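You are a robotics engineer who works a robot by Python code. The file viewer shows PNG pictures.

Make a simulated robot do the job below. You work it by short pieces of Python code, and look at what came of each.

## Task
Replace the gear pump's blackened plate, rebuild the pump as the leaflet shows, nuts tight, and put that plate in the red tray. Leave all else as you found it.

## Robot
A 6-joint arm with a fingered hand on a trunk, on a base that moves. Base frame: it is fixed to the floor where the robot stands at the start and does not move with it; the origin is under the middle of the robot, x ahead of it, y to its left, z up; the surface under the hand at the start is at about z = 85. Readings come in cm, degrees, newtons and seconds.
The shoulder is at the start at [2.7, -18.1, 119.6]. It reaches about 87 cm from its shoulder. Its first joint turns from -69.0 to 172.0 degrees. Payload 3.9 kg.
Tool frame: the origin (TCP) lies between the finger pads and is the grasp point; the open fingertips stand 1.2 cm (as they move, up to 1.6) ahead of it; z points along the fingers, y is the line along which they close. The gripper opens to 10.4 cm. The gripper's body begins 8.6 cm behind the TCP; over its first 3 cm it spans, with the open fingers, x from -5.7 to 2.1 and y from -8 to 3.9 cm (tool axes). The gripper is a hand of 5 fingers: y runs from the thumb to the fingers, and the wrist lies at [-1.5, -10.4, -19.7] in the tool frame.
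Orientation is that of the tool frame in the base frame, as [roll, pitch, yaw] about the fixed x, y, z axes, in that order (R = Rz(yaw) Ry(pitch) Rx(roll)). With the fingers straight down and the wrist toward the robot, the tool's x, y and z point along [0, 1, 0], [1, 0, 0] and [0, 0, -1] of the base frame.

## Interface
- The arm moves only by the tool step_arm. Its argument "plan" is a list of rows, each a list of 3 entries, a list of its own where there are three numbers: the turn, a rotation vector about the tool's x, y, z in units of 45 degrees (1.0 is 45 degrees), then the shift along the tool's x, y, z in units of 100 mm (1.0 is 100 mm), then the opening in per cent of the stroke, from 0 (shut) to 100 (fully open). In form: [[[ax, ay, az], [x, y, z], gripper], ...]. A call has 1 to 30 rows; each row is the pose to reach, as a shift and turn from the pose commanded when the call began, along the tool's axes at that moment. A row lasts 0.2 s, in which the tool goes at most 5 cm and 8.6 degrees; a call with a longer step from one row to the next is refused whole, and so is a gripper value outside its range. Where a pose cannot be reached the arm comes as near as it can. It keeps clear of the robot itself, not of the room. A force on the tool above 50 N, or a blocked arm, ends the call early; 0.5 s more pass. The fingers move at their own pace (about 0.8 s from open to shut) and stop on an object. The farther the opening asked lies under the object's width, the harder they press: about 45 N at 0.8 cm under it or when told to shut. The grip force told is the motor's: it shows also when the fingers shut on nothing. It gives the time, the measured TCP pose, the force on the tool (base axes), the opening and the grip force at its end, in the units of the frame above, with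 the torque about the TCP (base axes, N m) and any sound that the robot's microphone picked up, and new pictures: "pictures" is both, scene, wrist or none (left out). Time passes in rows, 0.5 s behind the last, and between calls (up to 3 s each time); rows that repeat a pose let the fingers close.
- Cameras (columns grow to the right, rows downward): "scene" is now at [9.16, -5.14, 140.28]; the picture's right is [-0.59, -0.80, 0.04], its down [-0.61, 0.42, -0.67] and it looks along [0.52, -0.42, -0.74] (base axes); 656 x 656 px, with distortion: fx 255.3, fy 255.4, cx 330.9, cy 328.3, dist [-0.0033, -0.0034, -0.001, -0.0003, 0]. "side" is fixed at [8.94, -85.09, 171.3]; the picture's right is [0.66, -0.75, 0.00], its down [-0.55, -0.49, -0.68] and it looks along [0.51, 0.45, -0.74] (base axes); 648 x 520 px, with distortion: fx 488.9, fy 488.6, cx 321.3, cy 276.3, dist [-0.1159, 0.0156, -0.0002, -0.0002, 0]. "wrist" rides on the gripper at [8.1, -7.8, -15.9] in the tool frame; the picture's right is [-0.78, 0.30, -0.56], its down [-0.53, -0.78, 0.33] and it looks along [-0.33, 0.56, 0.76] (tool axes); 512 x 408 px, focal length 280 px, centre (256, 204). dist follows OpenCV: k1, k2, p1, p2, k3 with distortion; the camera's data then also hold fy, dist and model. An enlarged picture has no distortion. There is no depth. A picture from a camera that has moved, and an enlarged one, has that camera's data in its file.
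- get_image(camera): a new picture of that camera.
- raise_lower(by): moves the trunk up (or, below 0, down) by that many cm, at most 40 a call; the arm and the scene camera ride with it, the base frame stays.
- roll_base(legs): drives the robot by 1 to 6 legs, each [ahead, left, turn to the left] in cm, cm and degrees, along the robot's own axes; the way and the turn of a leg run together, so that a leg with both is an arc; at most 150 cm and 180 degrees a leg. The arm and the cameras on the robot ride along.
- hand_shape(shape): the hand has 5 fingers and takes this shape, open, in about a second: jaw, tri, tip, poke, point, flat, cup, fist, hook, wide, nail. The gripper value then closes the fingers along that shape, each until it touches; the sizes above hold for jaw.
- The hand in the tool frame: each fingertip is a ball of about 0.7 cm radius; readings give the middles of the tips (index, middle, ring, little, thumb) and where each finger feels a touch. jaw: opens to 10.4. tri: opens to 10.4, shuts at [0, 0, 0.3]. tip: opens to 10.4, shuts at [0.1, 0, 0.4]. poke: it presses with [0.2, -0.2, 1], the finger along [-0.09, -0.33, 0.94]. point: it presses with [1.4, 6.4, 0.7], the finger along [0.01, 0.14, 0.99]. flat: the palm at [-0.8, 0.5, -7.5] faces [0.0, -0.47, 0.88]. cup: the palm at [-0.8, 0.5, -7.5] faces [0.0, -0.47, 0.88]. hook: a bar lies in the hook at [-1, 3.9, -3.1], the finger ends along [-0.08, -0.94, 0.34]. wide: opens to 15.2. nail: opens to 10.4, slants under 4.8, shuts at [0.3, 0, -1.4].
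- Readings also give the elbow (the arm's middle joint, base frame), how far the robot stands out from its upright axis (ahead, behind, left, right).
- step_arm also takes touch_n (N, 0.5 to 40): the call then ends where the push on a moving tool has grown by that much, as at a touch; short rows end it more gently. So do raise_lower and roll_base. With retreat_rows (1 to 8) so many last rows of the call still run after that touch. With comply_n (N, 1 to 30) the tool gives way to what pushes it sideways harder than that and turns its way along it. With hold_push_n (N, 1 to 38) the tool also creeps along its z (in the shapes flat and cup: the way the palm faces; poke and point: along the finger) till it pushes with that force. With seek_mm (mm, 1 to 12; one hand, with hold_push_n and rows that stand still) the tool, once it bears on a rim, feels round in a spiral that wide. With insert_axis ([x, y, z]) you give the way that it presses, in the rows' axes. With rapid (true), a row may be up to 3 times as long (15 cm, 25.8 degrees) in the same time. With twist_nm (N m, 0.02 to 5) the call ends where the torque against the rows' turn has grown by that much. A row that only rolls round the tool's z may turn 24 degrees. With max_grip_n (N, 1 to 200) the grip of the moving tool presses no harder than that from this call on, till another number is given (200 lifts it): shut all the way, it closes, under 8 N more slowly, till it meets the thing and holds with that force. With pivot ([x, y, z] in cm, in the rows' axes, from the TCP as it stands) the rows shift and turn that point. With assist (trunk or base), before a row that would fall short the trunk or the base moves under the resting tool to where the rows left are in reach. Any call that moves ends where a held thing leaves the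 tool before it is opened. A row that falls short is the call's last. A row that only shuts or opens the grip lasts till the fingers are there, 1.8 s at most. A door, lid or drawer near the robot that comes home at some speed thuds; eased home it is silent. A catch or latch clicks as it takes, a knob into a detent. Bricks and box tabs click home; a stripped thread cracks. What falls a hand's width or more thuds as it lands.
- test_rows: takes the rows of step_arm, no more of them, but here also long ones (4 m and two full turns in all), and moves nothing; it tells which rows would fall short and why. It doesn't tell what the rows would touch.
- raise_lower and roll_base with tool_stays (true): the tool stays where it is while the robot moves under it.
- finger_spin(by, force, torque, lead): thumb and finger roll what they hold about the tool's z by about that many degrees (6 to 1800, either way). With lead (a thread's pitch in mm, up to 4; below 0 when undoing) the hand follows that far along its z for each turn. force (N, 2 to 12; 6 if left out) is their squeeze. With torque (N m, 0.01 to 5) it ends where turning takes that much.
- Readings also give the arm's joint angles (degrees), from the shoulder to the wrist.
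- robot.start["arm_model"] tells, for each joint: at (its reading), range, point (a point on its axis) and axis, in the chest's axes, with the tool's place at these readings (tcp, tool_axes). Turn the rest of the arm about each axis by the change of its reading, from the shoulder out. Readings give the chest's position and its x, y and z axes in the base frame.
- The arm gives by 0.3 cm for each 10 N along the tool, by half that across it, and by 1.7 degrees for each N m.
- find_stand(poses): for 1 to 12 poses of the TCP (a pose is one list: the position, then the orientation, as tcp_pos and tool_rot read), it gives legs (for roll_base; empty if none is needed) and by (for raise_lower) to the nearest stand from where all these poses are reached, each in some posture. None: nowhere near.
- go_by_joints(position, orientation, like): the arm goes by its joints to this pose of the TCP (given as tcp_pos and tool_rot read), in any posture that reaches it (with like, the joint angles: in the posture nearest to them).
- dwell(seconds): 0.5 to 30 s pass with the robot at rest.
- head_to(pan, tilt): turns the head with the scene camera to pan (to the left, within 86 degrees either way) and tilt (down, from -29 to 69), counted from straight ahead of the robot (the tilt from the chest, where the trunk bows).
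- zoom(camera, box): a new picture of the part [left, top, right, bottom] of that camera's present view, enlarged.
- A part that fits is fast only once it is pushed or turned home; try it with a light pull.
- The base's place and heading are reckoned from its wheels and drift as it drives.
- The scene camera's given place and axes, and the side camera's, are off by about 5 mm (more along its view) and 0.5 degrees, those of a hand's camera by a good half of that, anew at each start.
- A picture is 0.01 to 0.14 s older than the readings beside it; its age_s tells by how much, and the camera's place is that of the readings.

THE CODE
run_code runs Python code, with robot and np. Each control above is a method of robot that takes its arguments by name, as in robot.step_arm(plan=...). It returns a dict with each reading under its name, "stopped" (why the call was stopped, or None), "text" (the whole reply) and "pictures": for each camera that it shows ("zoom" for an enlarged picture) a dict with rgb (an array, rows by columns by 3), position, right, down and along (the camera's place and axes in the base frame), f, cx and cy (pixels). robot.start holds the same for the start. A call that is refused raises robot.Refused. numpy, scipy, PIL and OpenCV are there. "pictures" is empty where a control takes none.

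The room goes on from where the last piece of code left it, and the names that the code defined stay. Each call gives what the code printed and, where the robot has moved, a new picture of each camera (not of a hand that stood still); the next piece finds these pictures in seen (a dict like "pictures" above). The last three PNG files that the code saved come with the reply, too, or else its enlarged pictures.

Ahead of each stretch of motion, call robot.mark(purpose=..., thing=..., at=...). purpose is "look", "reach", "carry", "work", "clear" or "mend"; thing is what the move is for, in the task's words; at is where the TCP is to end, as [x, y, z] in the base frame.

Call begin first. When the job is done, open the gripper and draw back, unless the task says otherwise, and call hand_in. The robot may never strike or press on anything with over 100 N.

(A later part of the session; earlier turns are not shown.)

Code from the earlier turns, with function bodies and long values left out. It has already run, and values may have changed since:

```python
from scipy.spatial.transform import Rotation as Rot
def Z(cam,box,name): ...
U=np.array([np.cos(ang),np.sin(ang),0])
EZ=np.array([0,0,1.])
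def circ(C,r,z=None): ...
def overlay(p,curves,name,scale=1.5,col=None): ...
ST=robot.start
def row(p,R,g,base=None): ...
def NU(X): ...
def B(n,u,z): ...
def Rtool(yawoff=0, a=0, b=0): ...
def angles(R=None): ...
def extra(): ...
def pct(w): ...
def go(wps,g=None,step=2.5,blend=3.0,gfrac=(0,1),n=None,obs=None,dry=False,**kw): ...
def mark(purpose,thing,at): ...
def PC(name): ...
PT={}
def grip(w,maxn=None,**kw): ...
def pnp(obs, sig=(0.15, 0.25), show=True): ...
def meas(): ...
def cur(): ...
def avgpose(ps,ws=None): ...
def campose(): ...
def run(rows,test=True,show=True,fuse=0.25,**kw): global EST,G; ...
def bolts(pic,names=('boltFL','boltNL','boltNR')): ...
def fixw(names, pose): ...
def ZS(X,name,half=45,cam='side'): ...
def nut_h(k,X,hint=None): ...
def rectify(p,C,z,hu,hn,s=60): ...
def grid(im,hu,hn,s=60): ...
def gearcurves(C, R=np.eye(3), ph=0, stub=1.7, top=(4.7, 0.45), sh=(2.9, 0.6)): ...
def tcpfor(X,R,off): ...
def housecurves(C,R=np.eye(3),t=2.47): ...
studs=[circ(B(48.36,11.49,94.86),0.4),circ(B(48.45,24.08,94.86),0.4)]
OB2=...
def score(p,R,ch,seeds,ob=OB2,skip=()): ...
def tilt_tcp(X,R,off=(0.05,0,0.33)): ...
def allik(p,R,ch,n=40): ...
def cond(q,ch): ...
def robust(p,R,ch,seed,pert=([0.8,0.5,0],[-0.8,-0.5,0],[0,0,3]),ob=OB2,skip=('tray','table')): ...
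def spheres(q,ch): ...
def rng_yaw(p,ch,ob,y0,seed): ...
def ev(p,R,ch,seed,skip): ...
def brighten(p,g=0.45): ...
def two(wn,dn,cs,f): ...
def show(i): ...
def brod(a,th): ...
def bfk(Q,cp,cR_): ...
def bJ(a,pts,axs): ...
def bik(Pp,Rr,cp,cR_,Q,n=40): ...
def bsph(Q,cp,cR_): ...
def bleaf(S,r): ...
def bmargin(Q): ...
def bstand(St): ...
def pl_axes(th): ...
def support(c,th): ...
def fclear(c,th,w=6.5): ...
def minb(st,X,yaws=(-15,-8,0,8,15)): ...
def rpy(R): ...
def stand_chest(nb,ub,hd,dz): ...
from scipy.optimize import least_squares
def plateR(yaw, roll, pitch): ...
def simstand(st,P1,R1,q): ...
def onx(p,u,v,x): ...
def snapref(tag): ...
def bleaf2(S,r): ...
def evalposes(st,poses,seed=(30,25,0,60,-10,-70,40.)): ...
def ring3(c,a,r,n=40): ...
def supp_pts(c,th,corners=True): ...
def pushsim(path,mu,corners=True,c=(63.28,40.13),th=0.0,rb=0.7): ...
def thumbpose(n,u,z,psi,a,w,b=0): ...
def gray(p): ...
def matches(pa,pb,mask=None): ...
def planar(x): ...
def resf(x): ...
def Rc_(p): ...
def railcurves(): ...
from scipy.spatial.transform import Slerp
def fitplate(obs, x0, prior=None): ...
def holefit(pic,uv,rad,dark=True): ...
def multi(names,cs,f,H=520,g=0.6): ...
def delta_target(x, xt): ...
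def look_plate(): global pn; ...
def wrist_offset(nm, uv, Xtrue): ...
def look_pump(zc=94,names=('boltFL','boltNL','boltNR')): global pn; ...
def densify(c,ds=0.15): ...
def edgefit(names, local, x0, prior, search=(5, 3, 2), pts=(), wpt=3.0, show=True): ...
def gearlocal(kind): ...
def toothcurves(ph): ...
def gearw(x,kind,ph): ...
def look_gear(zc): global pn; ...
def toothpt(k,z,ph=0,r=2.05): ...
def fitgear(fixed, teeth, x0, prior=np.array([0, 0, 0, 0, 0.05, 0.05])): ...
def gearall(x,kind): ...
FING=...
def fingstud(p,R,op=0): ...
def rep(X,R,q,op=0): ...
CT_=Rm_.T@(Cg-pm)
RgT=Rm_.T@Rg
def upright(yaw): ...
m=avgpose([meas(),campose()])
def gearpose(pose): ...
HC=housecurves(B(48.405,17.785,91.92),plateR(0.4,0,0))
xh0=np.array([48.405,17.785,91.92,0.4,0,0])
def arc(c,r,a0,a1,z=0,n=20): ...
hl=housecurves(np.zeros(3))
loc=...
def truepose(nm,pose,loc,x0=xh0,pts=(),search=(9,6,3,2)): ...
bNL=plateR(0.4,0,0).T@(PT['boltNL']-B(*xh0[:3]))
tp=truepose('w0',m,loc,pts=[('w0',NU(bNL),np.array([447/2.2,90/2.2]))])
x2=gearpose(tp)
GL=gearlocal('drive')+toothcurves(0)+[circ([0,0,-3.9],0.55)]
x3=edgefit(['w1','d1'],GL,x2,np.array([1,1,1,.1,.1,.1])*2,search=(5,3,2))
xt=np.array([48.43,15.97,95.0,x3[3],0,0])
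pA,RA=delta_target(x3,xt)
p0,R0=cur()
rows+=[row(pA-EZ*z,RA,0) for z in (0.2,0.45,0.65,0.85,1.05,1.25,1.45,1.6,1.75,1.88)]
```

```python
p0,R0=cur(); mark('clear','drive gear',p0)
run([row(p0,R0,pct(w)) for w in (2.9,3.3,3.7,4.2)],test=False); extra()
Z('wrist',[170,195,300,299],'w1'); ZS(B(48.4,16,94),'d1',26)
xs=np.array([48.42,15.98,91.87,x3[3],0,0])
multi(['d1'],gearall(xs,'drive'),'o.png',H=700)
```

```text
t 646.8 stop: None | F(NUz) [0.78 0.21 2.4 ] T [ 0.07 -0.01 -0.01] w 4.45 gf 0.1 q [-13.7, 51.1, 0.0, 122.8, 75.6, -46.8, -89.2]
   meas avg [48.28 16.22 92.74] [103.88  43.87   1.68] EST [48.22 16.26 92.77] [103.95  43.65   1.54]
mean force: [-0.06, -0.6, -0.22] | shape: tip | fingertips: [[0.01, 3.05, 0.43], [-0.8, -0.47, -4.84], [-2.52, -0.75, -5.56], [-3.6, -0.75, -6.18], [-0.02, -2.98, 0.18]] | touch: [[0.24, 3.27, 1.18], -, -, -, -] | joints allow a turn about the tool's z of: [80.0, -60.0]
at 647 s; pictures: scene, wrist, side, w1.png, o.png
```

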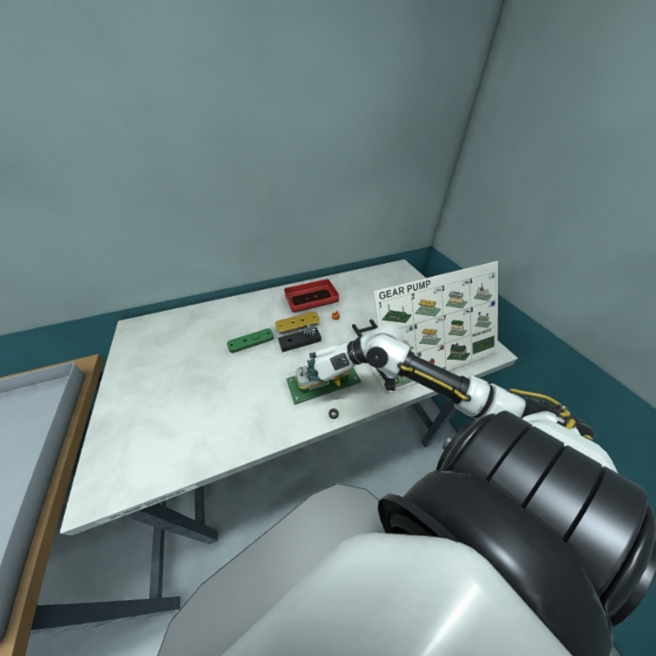

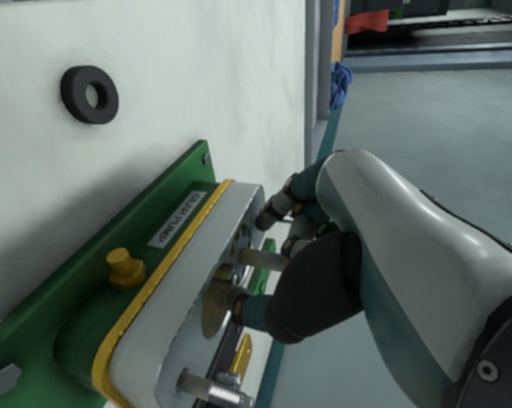

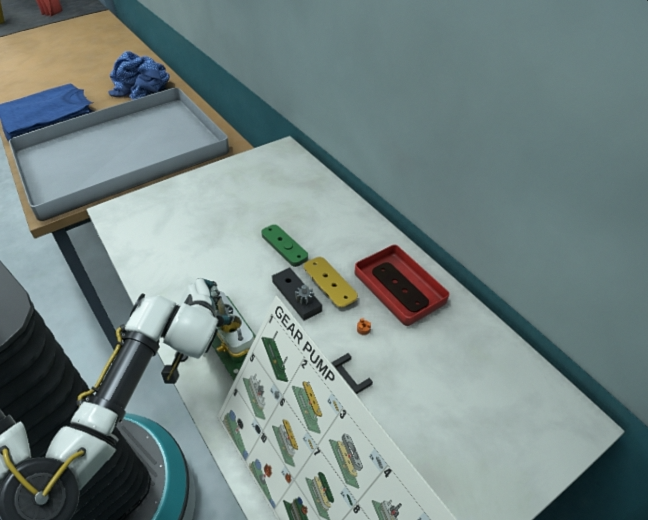

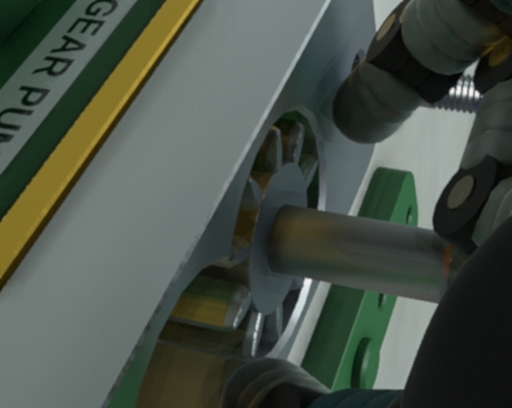

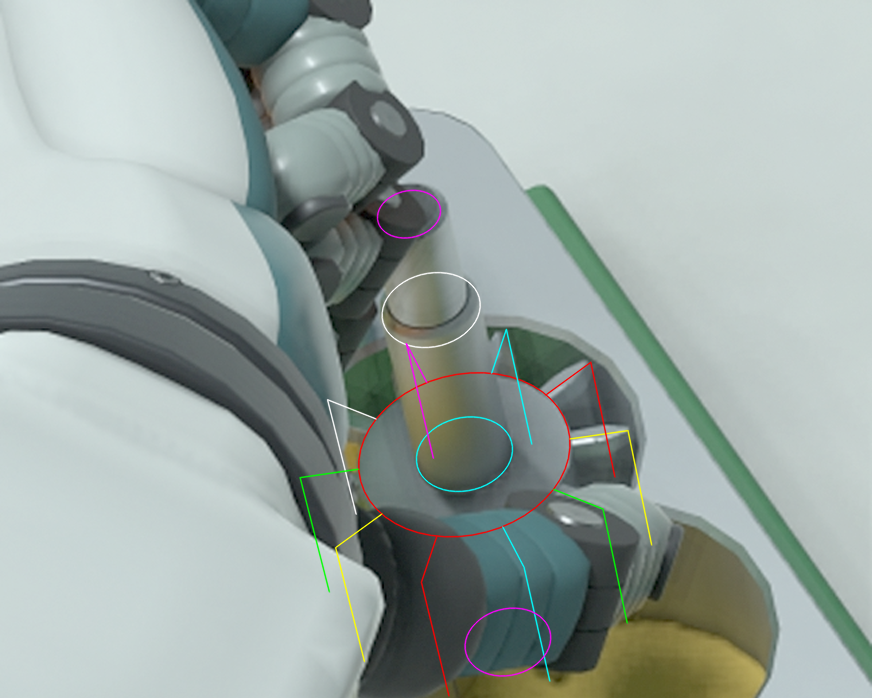

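```python
CURL=[((-0.9,0.4,-3.4),(-0.8,-0.3,-5.5),0.75),((-0.9,0.4,-3.4),(-1.0,3.0,-4.0),0.8),((-2.5,0.2,-4.0),(-2.5,-0.5,-6.2),0.75),((-2.5,0.2,-4.0),(-2.6,2.8,-4.6),0.8),((-3.8,0.2,-4.9),(-4.0,2.4,-5.6),0.75)]
POSTS={'studL':(48.36,11.49,94.86,0.4),'studR':(48.45,24.08,94.86,0.4),'shaft':(48.4,15.98,96.67,0.6)}
def fingobs(p,R,op=0,posts=None):
    out={}
    for k,(n_,u_,zt,rr) in (posts or POSTS).items():
        best=99
        for j,(a,b,r_) in enumerate(FING+CURL):
            for t in np.linspace(0,1,8):
                v=np.array(a)*(1-t)+np.array(b)*t
                if j<len(FING): v[1]+=np.sign(v[1])*op*max(0,1+v[2]/7)
                X=NU(p+R@v); best=min(best,np.hypot(max(np.hypot(X[0]-n_,X[1]-u_)-rr,0),max(0,X[2]-zt))-r_)
        out[k]=round(best,2)
    return out
def pathobs(ps,op=0,posts=None):
    o=[fingobs(p,R,op,posts) for p,R in ps]; print({k:(min(x[k] for x in o),int(np.argmin([x[k] for x in o]))) for k in o[0]})
ZS(B(66.5,19.2,89.5),'d1',22); ZS(B(66.5,19.2,89.5),'s1',14,'scene')
xi=np.array([66.56,19.21,89.79,17.5,0,0])
IL=gearlocal('idler')+toothcurves(0)
xi1=edgefit(['d1','s1'],IL,xi,np.array([5,5,5,.1,1,1]),search=(5,3,2))
multi(['d1','s1'],gearw(xi1,'idler',0),'o.png',H=600)
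p0,R0=cur(); RI=Rtool(17.6)
wps=[(p0+EZ*0.7-R0[:,2]*1.0,R0),(p0+EZ*1.2-R0[:,2]*4.2,R0),(B(47.5,17.5,101),Rtool(85,32)),(B(60,19,99.5),Rtool(35,6)),(B(66.56,19.21,95.5),RI),(B(66.56,19.21,92.6),RI)]
ps=go(wps,g=pct(5.3),dry=True,obs=OB2,blend=2.0,n=30); pathobs(ps,0.9)
print([tuple(NU(p)) for p,R in ps[:12]])
```

```text
edgefit [66.53 19.22 89.82 18.79  1.39  1.04] inliers 208 of 294
check: margin 9.3 max dq 14.5 {'leaf': (6.3, 'wrist'), 'stud': (1.8, 'palm'), 'gear': (3.6, 'palm'), 'table': (10.0, 'palm'), 'tray': (12.0, 'palm'), 'col': (7.3, 'upper')} q end [ 33.  17.   0.  78.  20. -74.  -6.]
would fall short: row 6, 7, 8, 9 (row 6: the arm can't take that pose from this posture; short by 0.4 cm and 1.0 degrees; another posture of the arm reaches the last pose; with assist the robot looks for a place from which the rows are in reach)
{'studL': (np.float64(0.72), 0), 'studR': (np.float64(2.01), 0), 'shaft': (np.float64(0.32), 0)}
[(np.float64(48.13880610769867), np.float64(16.28024722766235), np.float64(92.93693083915721)), (np.float64(47.913149491887815), np.float64(16.34568763402393), np.float64(93.42121664443066)), (np.float64(47.51820098834781), np.float64(16.460222678656613), np.float64(94.17992982007658)), (np.float64(46.85531634955569), np.float64(16.652459187998605), np.float64(95.11928677492115)), (np.float64(46.04945344302273), np.float64(16.892209846051387), np.float64(96.22744235317549)), (np.float64(45.65508864088722), np.float64(17.077807919175296), np.float64(97.21426093646073)), (np.float64(45.91013728936886), np.float64(17.166155869468977), np.float64(97.9328352399248)), (np.float64(46.292061993880736), np.float64(17.246353562045506), np.float64(98.6696447687274)), (np.float64(46.70568795845091), np.float64(17.333207980092816), np.float64(99.46761240071123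)), (np.float64(47.14666435807378), np.float64(17.425778759114625), np.float64(100.317734989602)), (np.float64(47.83804173230908), np.float64(17.536668265221437), np.float64(100.87069367839226)), (np.float64(48.97200638771604), np.float64(17.67664076652593), np.float64(100.82335923347408))]
at 647 s; pictures: scene, wrist, side, o.png
```

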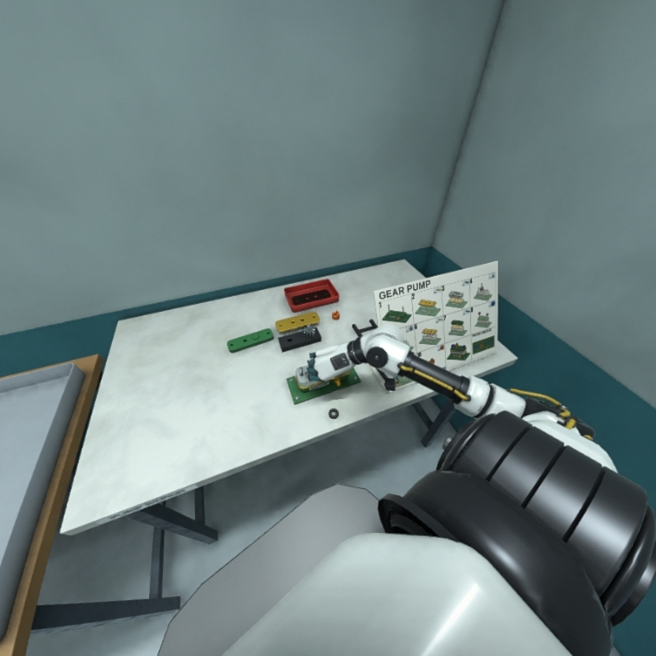

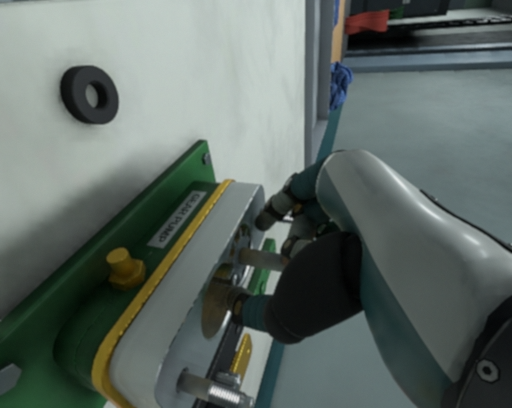

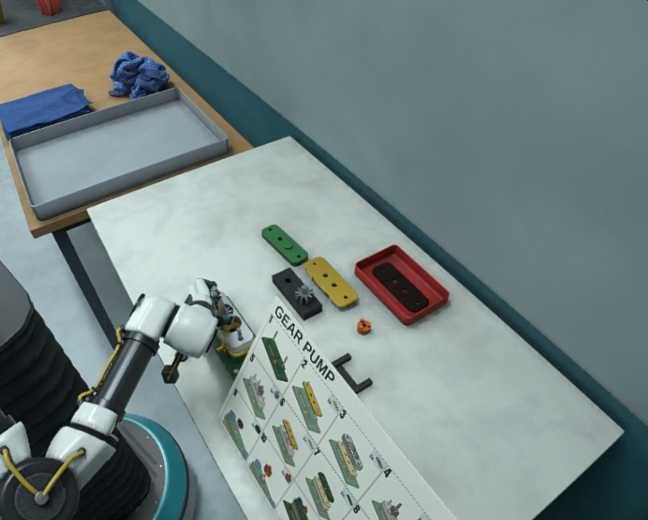

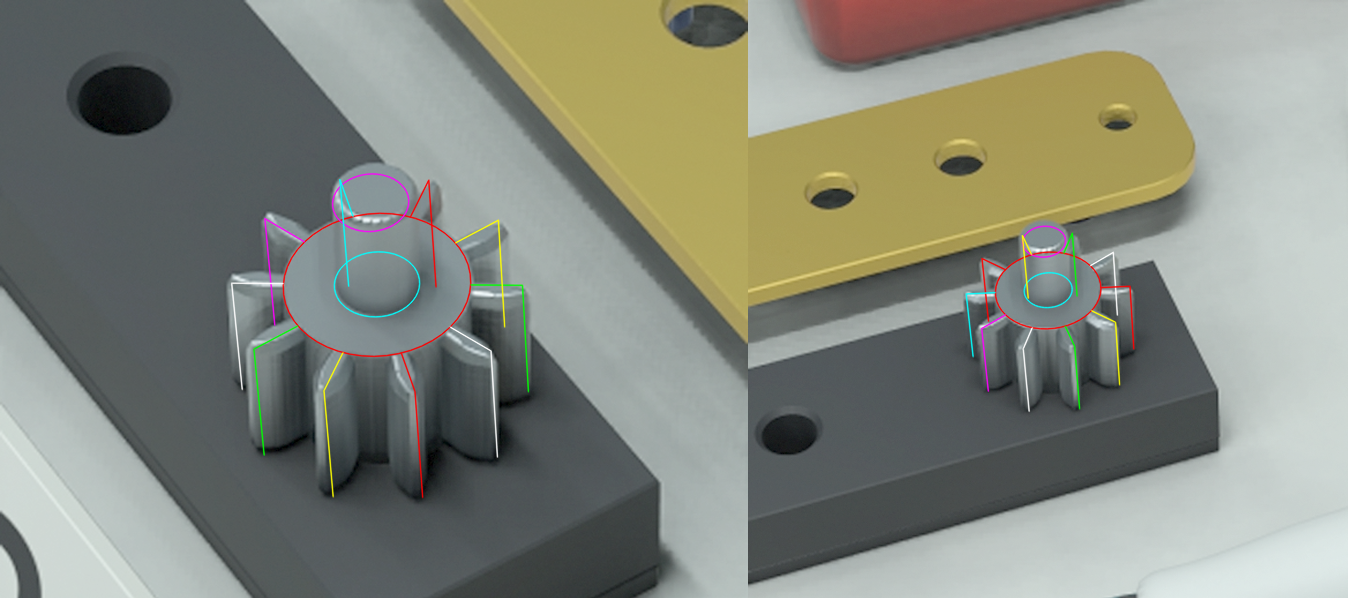

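```python
RI=Rtool(18.2); gI=B(66.55,19.21,89.5)
wps=[(p0+EZ*2.0-R0[:,2]*0.5,R0),(p0+EZ*5.2-R0[:,2]*0.5,R0),(B(51,17.3,100.8),Rtool(85,32)),(B(61,19,99.0),Rtool(35,6)),(gI+EZ*6,RI),(gI+EZ*2.8,RI)]
ps=go(wps,g=pct(5.3),dry=True,obs=OB2,blend=2.0,n=30); pathobs(ps,0.9)
print([fingobs(p,R,0.9)['shaft'] for p,R in ps[:16]])
```

```text
check: margin 14.9 max dq 7.3 {'leaf': (6.2, 'wrist'), 'stud': (1.8, 'palm'), 'gear': (3.4, 'palm'), 'table': (10.0, 'palm'), 'tray': (11.8, 'palm'), 'col': (7.3, 'upper')} q end [ 32.  17.   0.  78.  20. -74.  -7.]
every row is in reach
{'studL': (np.float64(0.68), 0), 'studR': (np.float64(2.01), 0), 'shaft': (np.float64(0.31), 0)}
[np.float64(0.31), np.float64(0.65), np.float64(0.96), np.float64(1.6), np.float64(1.6), np.float64(1.87), np.float64(2.02), np.float64(2.26), np.float64(2.72), np.float64(3.36), np.float64(4.05), np.float64(4.71), np.float64(5.51), np.float64(6.1), np.float64(6.54), np.float64(7.04)]
at 647 s; pictures: scene, wrist, side
```

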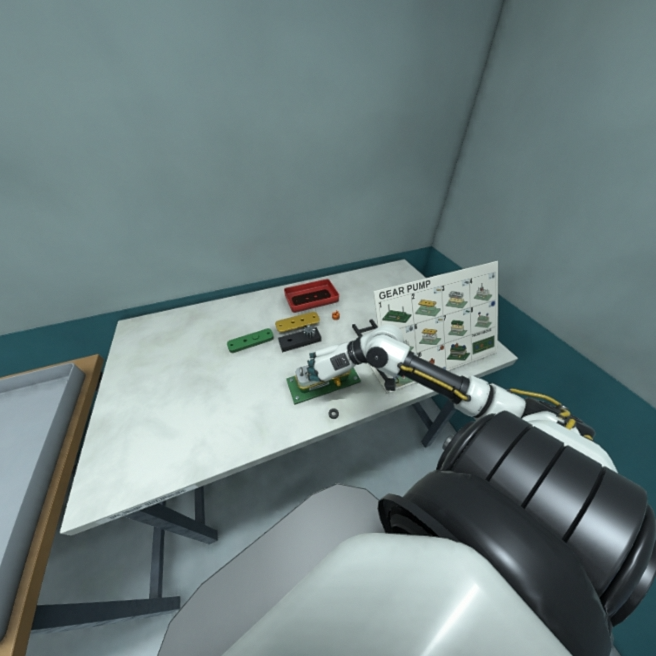

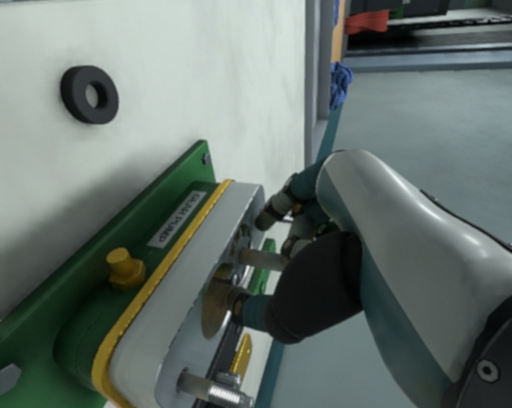

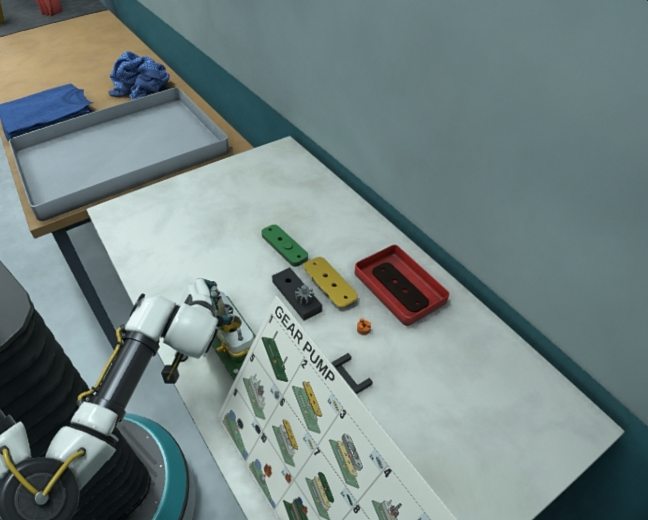

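```python
wps[-1]=(gI+EZ*1.8,RI)
mark('reach','short-shaft gear (idler)',gI)
go(wps,g=pct(5.2),obs=OB2,blend=2.0,n=30,gfrac=(0.3,0.8)); extra()
Z('wrist',[150,190,300,310],'w1'); ZS(B(66.5,19.2,90),'d1',24); ZS(B(48.4,17,92),'d2',26)
m=avgpose([meas(),campose()]); fixw(['w1'],m)
multi(['w1','d1'],gearw(xi1,'idler',0),'o.png',H=600)
multi(['d2'],gearw(xs,'drive',0),'o2.png',H=700)
```

```text
check: margin 14.9 max dq 7.1 {'leaf': (6.2, 'wrist'), 'stud': (1.8, 'palm'), 'gear': (2.7, 'palm'), 'table': (10.0, 'palm'), 'tray': (11.1, 'palm'), 'col': (7.1, 'upper')} q end [ 32.  17.   0.  77.  20. -72.  -7.]
t 654.0 stop: None | F(NUz) [-0.28 -1.06  0.3 ] T [-0.01 -0.02 -0.01] w 5.13 gf 0.1 q [31.5, 17.3, 0.0, 78.3, 19.9, -72.8, -6.9]
   meas avg [66.56 19.13 91.36] [18.1   0.13 -0.05] EST [66.55 19.19 91.31] [18.17  0.03 -0.01]
shape: tip | fingertips: [[-0.02, 3.32, 0.38], [-0.71, -0.38, -4.77], [-2.52, -0.75, -5.56], [-3.6, -0.75, -6.18], [-0.01, -3.46, 0.31]] | joints allow a turn about the tool's z of: [110.0, -60.0]
at 654 s; pictures: scene, wrist, side, o.png, o2.png
```

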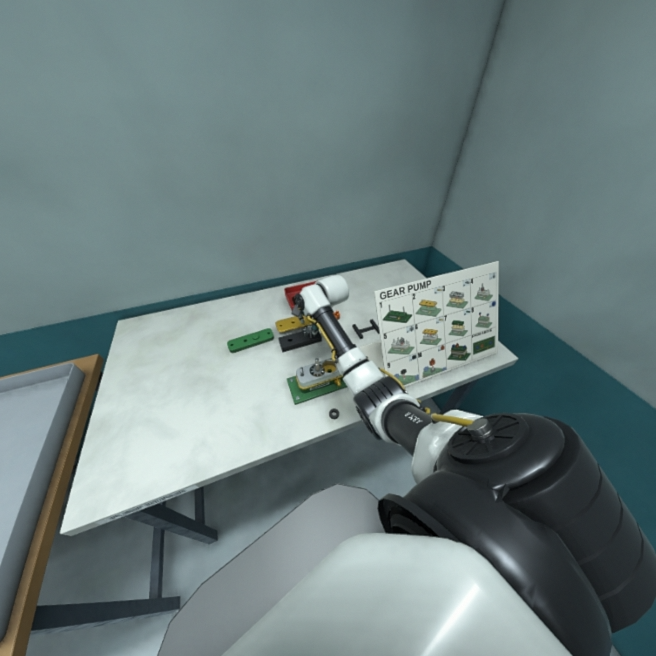

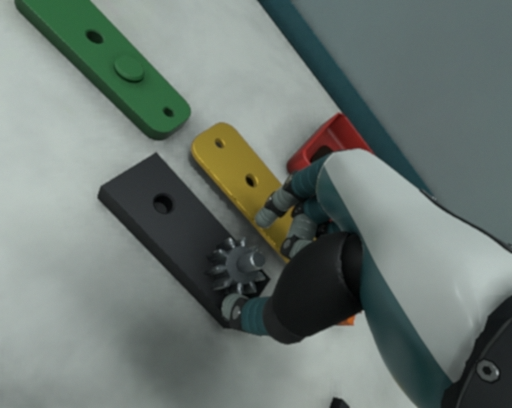

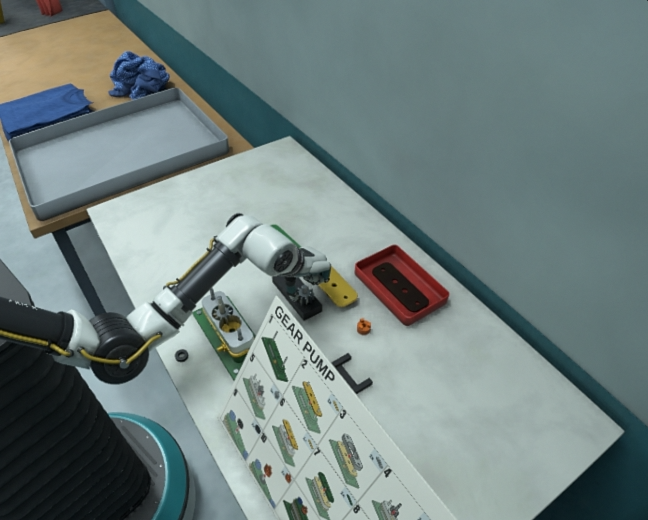

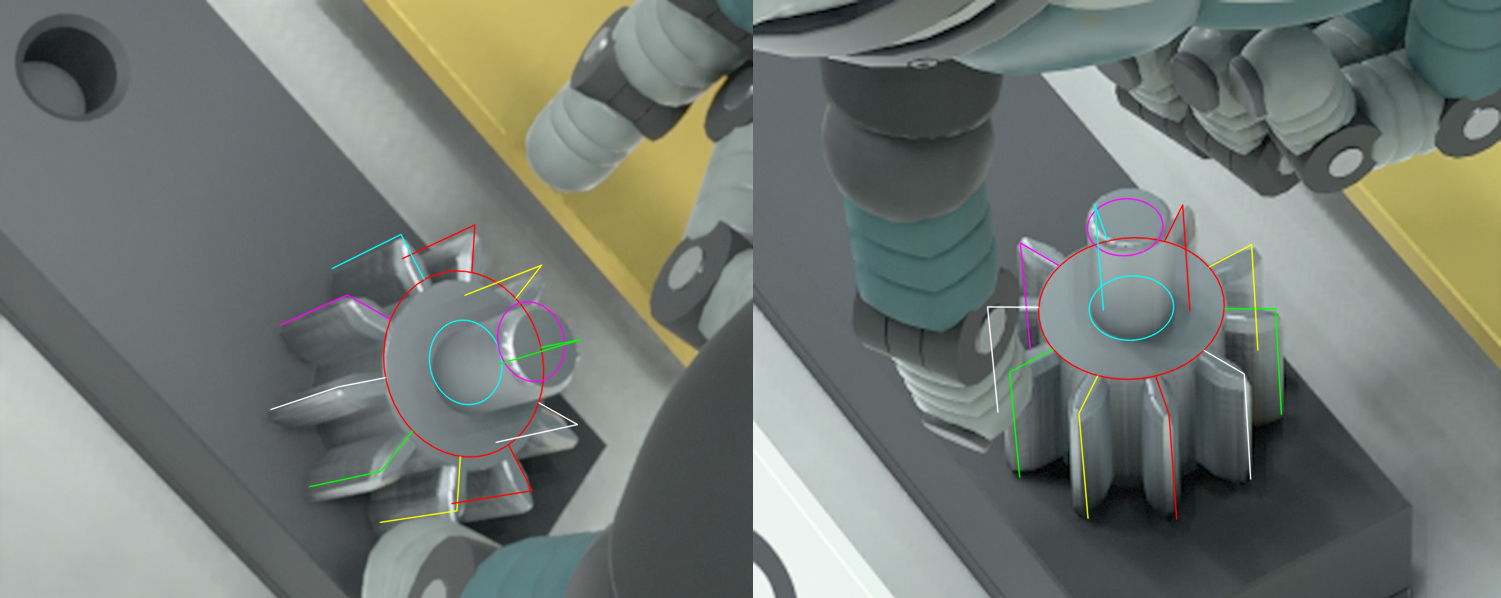

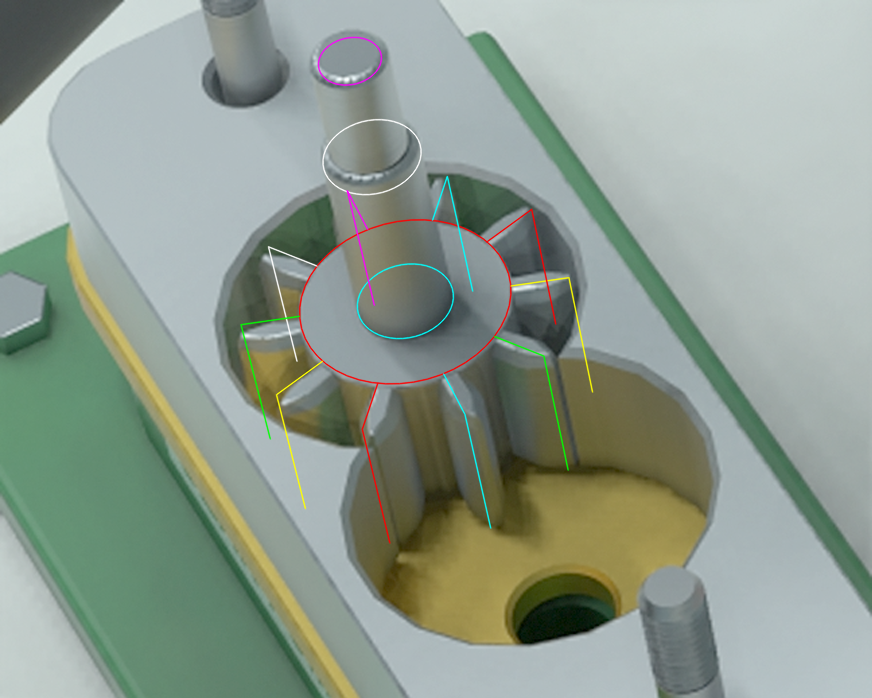

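```python
xw=edgefit(['w1'],IL,np.r_[xi1[:2],89.79,18.5,0,0],np.array([1,1,100,.1,50,50]),search=(12,8,4,2))
xsd=edgefit(['d2'],gearlocal('drive')+toothcurves(0),xs,np.array([1,1,100,.1,50,50]),search=(5,3,2))
d=B(*xw[:3])-m[0]; print(NU(d))
p0,R0=cur(); RI=Rtool(xw[3]); 
gI=p0+d-RI@np.array([0.03,0.0,-0.3]); print(NU(gI))
mark('reach','short-shaft gear (idler)',gI)
go([(gI*[1,1,0]+[0,0,p0[2]-0.7],RI),(gI,RI)],n=5,touch_n=3,obs=OB2)
if not ST['stopped']: grip(0,13); extra()
Z('wrist',[150,190,300,310],'w1'); ZS(B(66.5,19.2,90),'d1',24)
```

```text
edgefit [66.44 19.27 89.79 17.96  0.   -0.  ] inliers 109 of 163
edgefit [48.4  16.04 91.87 30.97  0.   -0.  ] inliers 117 of 147
[-0.12  0.14 -1.56]
[66.44 19.36 89.45]
check: margin 40.0 max dq 1.3 {'leaf': (6.1, 'wrist'), 'stud': (9.7, 'fore'), 'gear': (1.9, 'palm'), 'table': (8.3, 'palm'), 'tray': (10.0, 'palm'), 'col': (6.8, 'upper')} q end [ 31.  17.   0.  75.  20. -69.  -8.]
t 655.5 stop: None | F(NUz) [ 0.04 -0.63 -0.1 ] T [-0.01 -0.03 -0.01] w 5.13 gf 0.1 q [30.7, 17.2, 0.0, 76.1, 20.0, -70.0, -7.7]
   meas avg [66.58 19.26 89.44] [18.11  0.09 -0.06] EST [66.48 19.34 89.45] [18.    0.02 -0.02]
t 657.1 stop: None | F(NUz) [-0.26  0.17 -0.4 ] T [ 0.02  0.04 -0.03] w 3.14 gf 6.2 q [30.6, 17.2, 0.0, 76.2, 20.0, -70.0, -7.6]
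   meas avg [66.57 19.29 89.42] [18.05  0.1  -0.06] EST [66.48 19.34 89.45] [18.    0.02 -0.02]
mean force: [-0.09, -0.41, -0.03] | shape: tip | fingertips: [[0.14, 2.18, 0.38], [-0.81, -0.38, -5.22], [-2.52, -0.77, -6.04], [-3.62, -0.69, -6.65], [0.04, -2.22, 0.32]] | touch: [[0.1, 1.86, 0.31], -, -, -, [-0.02, -1.73, 0.35]] | joints allow a turn about the tool's z of: [110.0, -60.0]
at 657 s; pictures: scene, wrist, side, w1.png, d1.png
```

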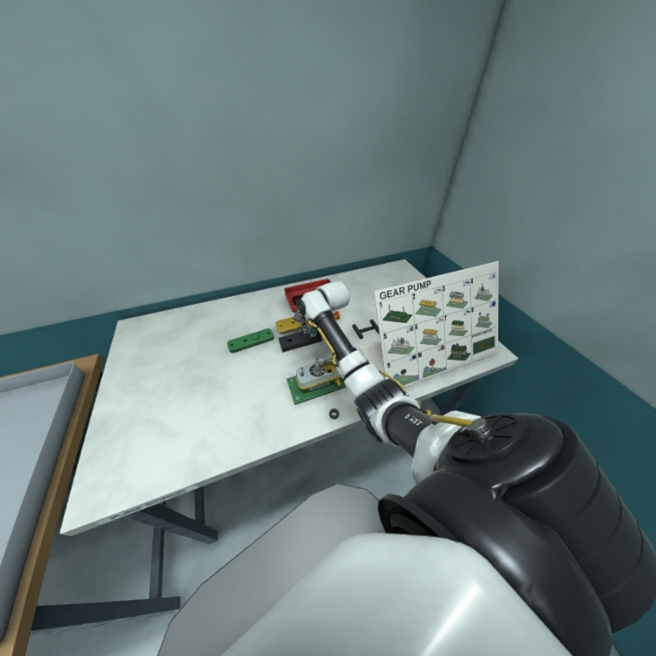

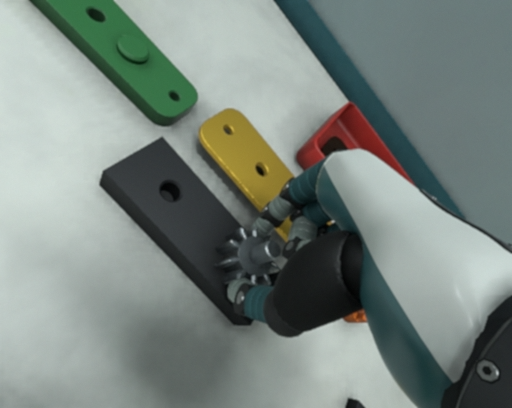

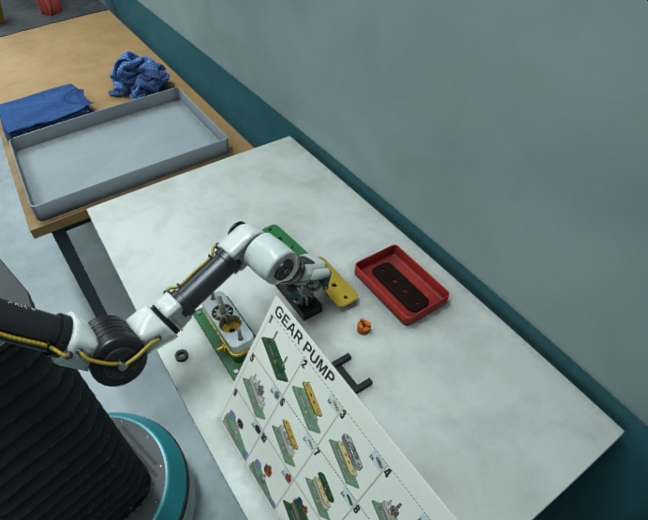

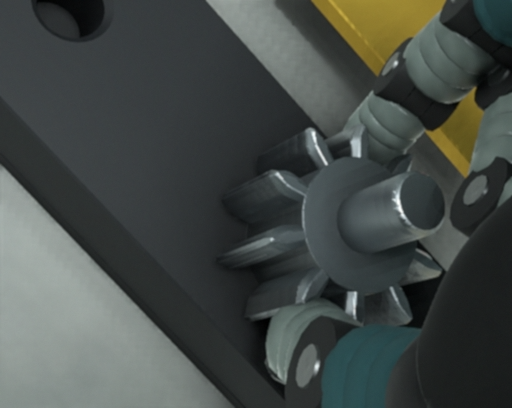

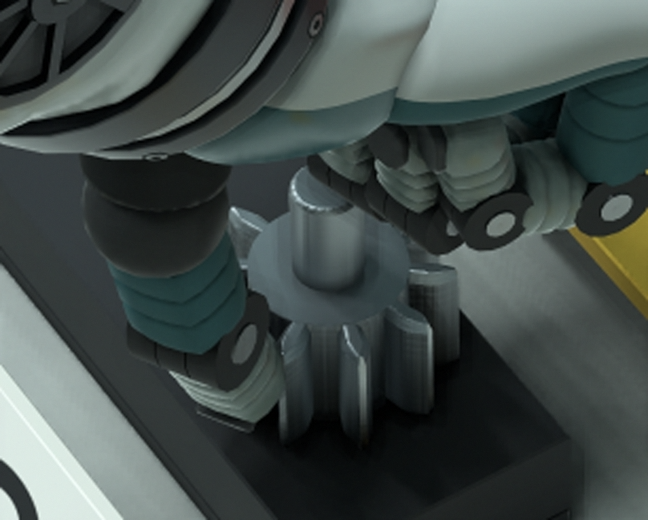

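```python
p0,R0=cur(); RP=Rtool(23.0); hI=B(48.42,19.62,95.0)
wps=[(p0+EZ*3.2,R0),(B(63,19.5,97.6),Rtool(19)),(B(50.5,19.62,97.6),RP),(hI+EZ*1.8,RP),(hI,RP)]
ps=go(wps,dry=True,obs=OB2,blend=1.6,n=24); pathobs(ps,0)
print([np.round(NU(p),1).tolist() for p,R in ps])
mark('carry','short-shaft gear (idler)',B(48.42,19.62,92.9))
go(wps,obs=OB2,blend=1.6,n=24); extra()
Z('wrist',[20,110,340,365],'w_a'); Z('wrist',[170,195,300,299],'w1'); ZS(B(48.4,18.5,94),'d1',28); ZS(B(48.4,18.5,94),'s1',25,'scene')
```

```text
check: margin 17.1 max dq 4.1 {'leaf': (5.8, 'wrist'), 'stud': (5.4, 'palm'), 'gear': (1.9, 'palm'), 'table': (8.4, 'palm'), 'tray': (10.1, 'palm'), 'col': (6.8, 'upper')} q end [ -1.  32.   0. 126.  30. -82.  11.]
every row is in reach
{'studL': (np.float64(6.33), 22), 'studR': (np.float64(2.95), 22), 'shaft': (np.float64(2.05), 21)}
[[66.5, 19.3, 89.6], [66.5, 19.3, 90.0], [66.5, 19.3, 90.6], [66.5, 19.3, 91.4], [66.3, 19.3, 92.3], [66.0, 19.4, 93.3], [65.3, 19.4, 94.4], [64.5, 19.4, 95.5], [63.6, 19.5, 96.7], [62.5, 19.5, 97.4], [61.0, 19.5, 97.6], [59.4, 19.5, 97.6], [57.8, 19.6, 97.6], [56.2, 19.6, 97.6], [54.6, 19.6, 97.6], [53.2, 19.6, 97.6], [51.8, 19.6, 97.6], [50.5, 19.6, 97.5], [49.4, 19.6, 97.2], [48.7, 19.6, 96.7], [48.4, 19.6, 96.1], [48.4, 19.6, 95.5], [48.4, 19.6, 95.1], [48.4, 19.6, 95.0]]
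check: margin 17.1 max dq 4.1 {'leaf': (5.8, 'wrist'), 'stud': (5.4, 'palm'), 'gear': (1.9, 'palm'), 'table': (8.4, 'palm'), 'tray': (10.1, 'palm'), 'col': (6.8, 'upper')} q end [ -1.  32.   0. 126.  30. -82.  11.]
t 662.9 stop: None | F(NUz) [ 0.17  0.26 -1.  ] T [ 0.03 -0.01  0.  ] w 2.92 gf 12.9 q [-1.5, 33.0, 0.0, 126.5, 29.6, -81.7, 12.1]
   meas avg [48.36 19.69 95.19] [22.72  0.08  0.19] EST [48.41 19.64 95.05] [22.93  0.02  0.05]
shape: tip | fingertips: [[0.02, 2.03, 0.33], [-0.86, -0.25, -5.85], [-2.53, -0.37, -6.6], [-3.62, -0.54, -6.97], [0.01, -2.22, 0.31]] | touch: [[-0.04, 1.78, 0.43], -, -, -, [-0.01, -1.88, 0.39]] | joints allow a turn about the tool's z of: [100.0, -90.0]
at 663 s; pictures: scene, wrist, side, w1.png, d1.png, s1.png
```

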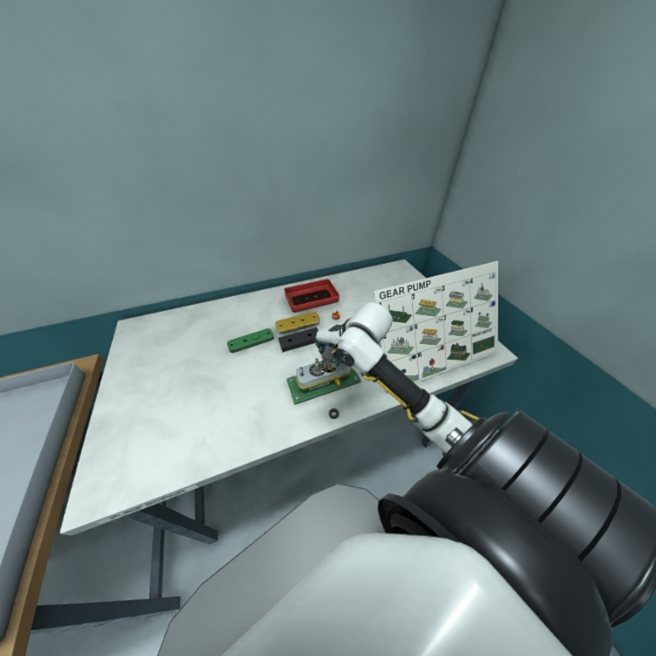

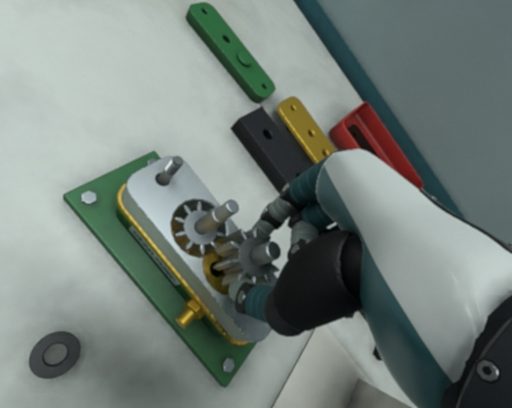

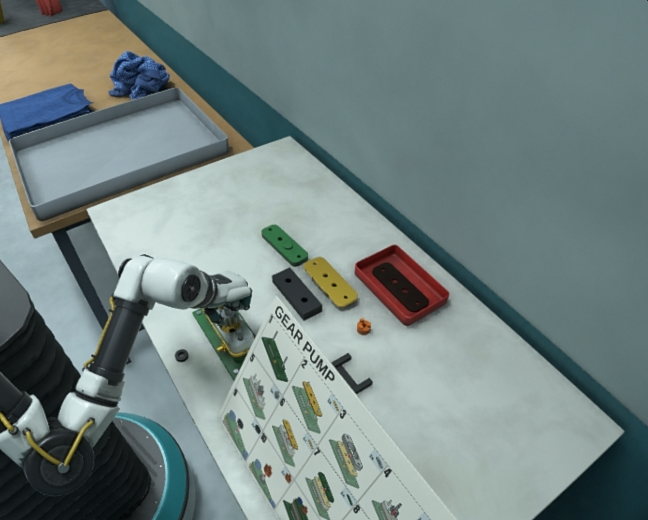

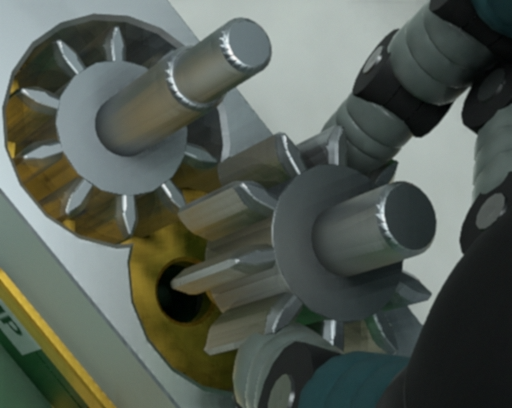

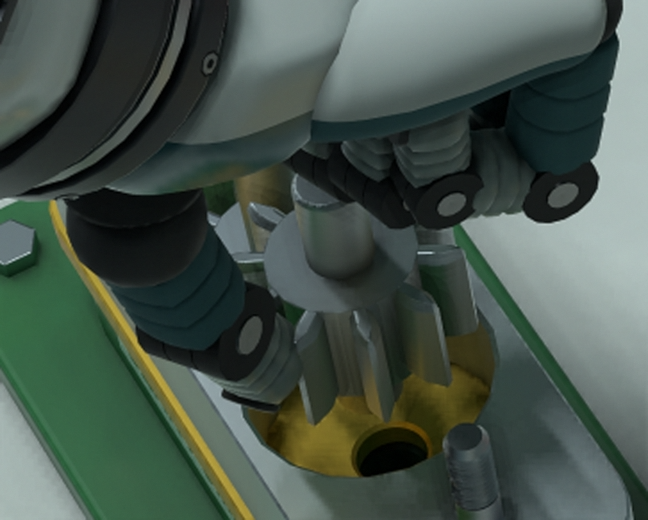

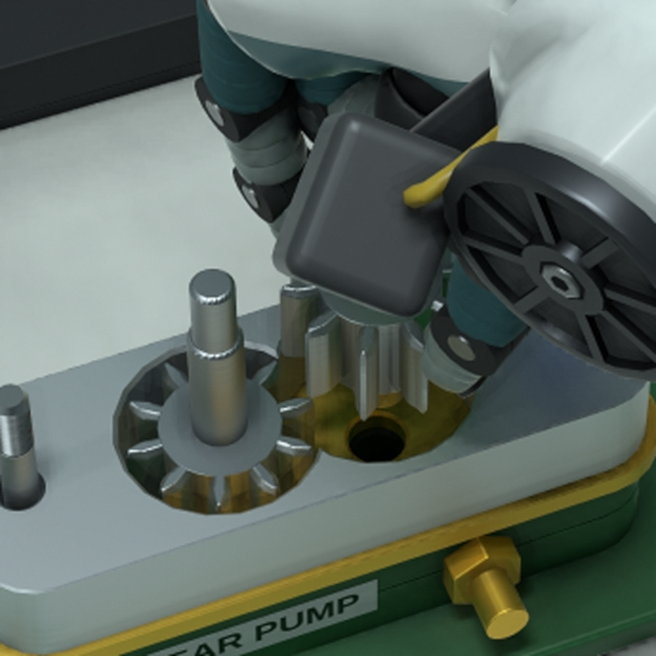

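```python
Z('wrist',[20,135,360,405],'w_a'); Z('wrist',[165,190,300,298],'w1')
pn=pnp(bolts('w_a',('boltNL','boltNR'))); fixw(['w_a','w1'],pn[:2])
xd=edgefit(['w1','s1'],gearlocal('drive')+toothcurves(0),xsd,np.array([1,1,100,.1,1,1]),search=(6,3,2))
x0=np.r_[NU(pn[0]+pn[1]@np.array([0.02,-0.09,-0.33])),23,0,0]
x4=edgefit(['w1','d1','s1'],[IL[0],circ([0,0,1.85],0.5)]+toothcurves(0),x0,np.array([1,1,1,.1,.1,.1]),search=(8,5,3,2))
multi(['w1','d1','s1'],gearw(x4,'idler',0)+gearw(xd,'drive',0)[:4]+[circ(B(48.42,19.6,89.47),0.8)]+HC[3:5],'o.png',H=520)
```

```text
pnp [48.39 19.62 95.04] [22.75  0.1   0.22] by cam [48.32 19.65 95.14] read [48.41 19.64 95.05] res [-0.    0.01  0.   -0.01]
edgefit [48.29 15.95 92.01 31.15 -1.18 -0.93] inliers 225 of 306
edgefit [48.36 19.57 95.35 23.37 -0.1  -1.86] inliers 280 of 374
at 663 s; pictures: w_a.png, o.png
```

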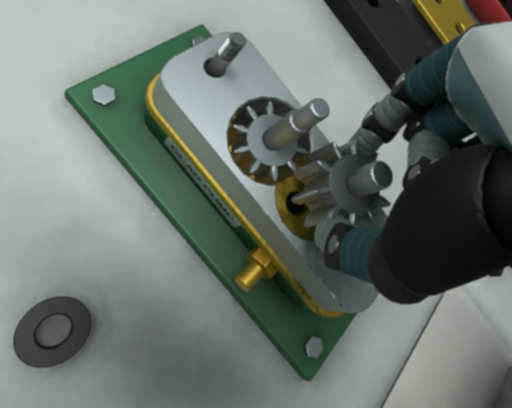

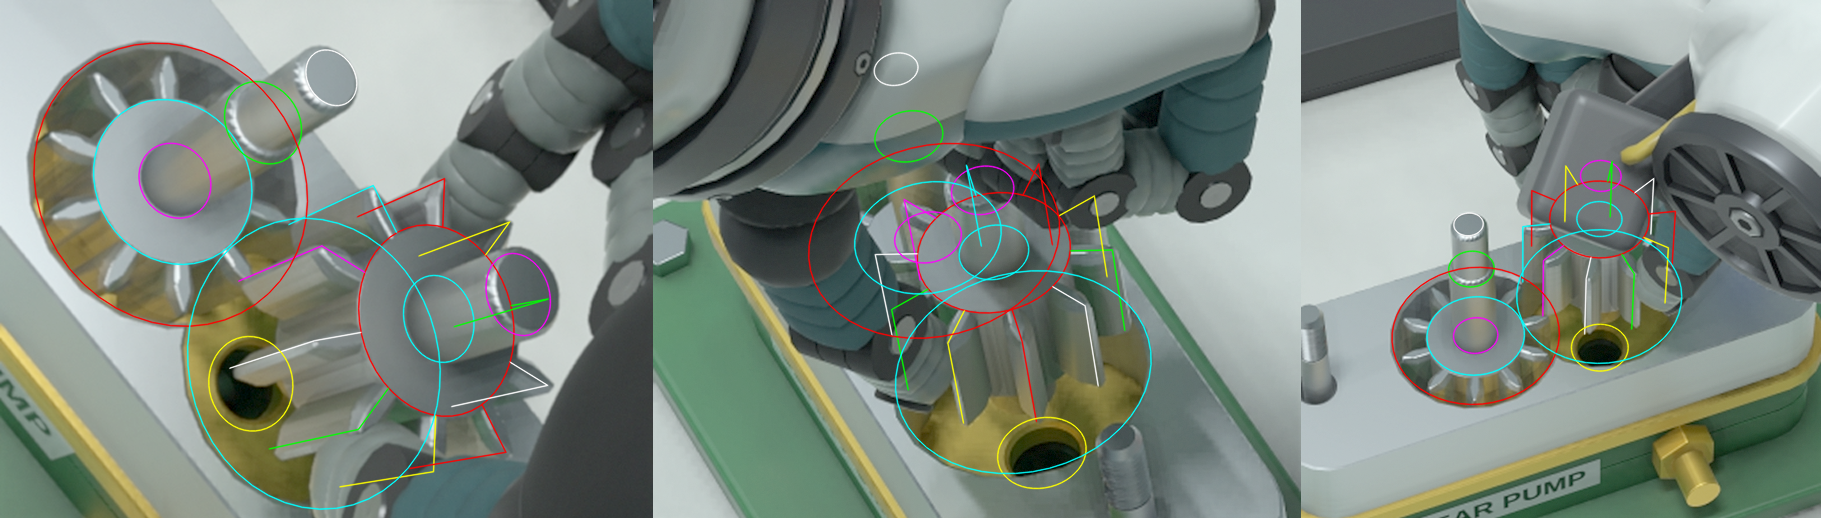

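```python
xt=np.array([48.41,19.61,94.7,23.0,0,-0.6]); pA,RA=delta_target(x4,xt)
p0,R0=cur(); print(NU(pA-p0),angles(RA))
mark('carry','short-shaft gear (idler)',pA-EZ*1.5)
rows=[row(p0+(pA-p0)*[0.6,0.6,0.3],Slerp([0,1],Rot.from_matrix([R0,RA]))(0.6).as_matrix(),0),row(pA+EZ*0.1,RA,0)]
rows+=[row(pA-EZ*z,RA,0) for z in (0.15,0.35,0.55,0.75,0.95,1.15,1.32,1.45)]
run(rows,touch_n=3); extra()
Z('wrist',[165,190,300,298],'w1'); ZS(B(48.4,18.5,93),'d1',28)
```

```text
[ 0.06  0.04 -0.65] [22.55  1.28  0.16]
t 665.7 stop: stopped in row 10: the force on the tool changed by as much as was asked; the commanded pose now lies on the row's line, as far along as the tool got | F(NUz) [ 0.4  -0.83 -1.1 ] T [0.03 0.01 0.01] w 2.04 gf 13.7 q [-2.0, 29.3, 0.0, 124.4, 26.1, -80.5, 8.7]
   meas avg [48.45 19.49 93.18] [22.67  1.01  0.27] EST [48.45 19.49 93.18] [22.67  1.01  0.27]
shape: tip | fingertips: [[-0.01, 1.4, 0.36], [-0.86, -0.25, -5.85], [-2.53, -0.37, -6.6], [-3.62, -0.54, -6.97], [0.06, -1.52, 0.22]] | touch: [[-0.05, 1.38, 0.37], -, -, -, [0.05, -1.49, 0.41]] | joints allow a turn about the tool's z of: [110.0, -90.0] | stopped in row 10: the force on the tool changed by as much as was asked; the commanded pose now lies on the row's line, as far along as the tool got
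at 666 s; pictures: scene, wrist, side, w1.png, d1.png
```

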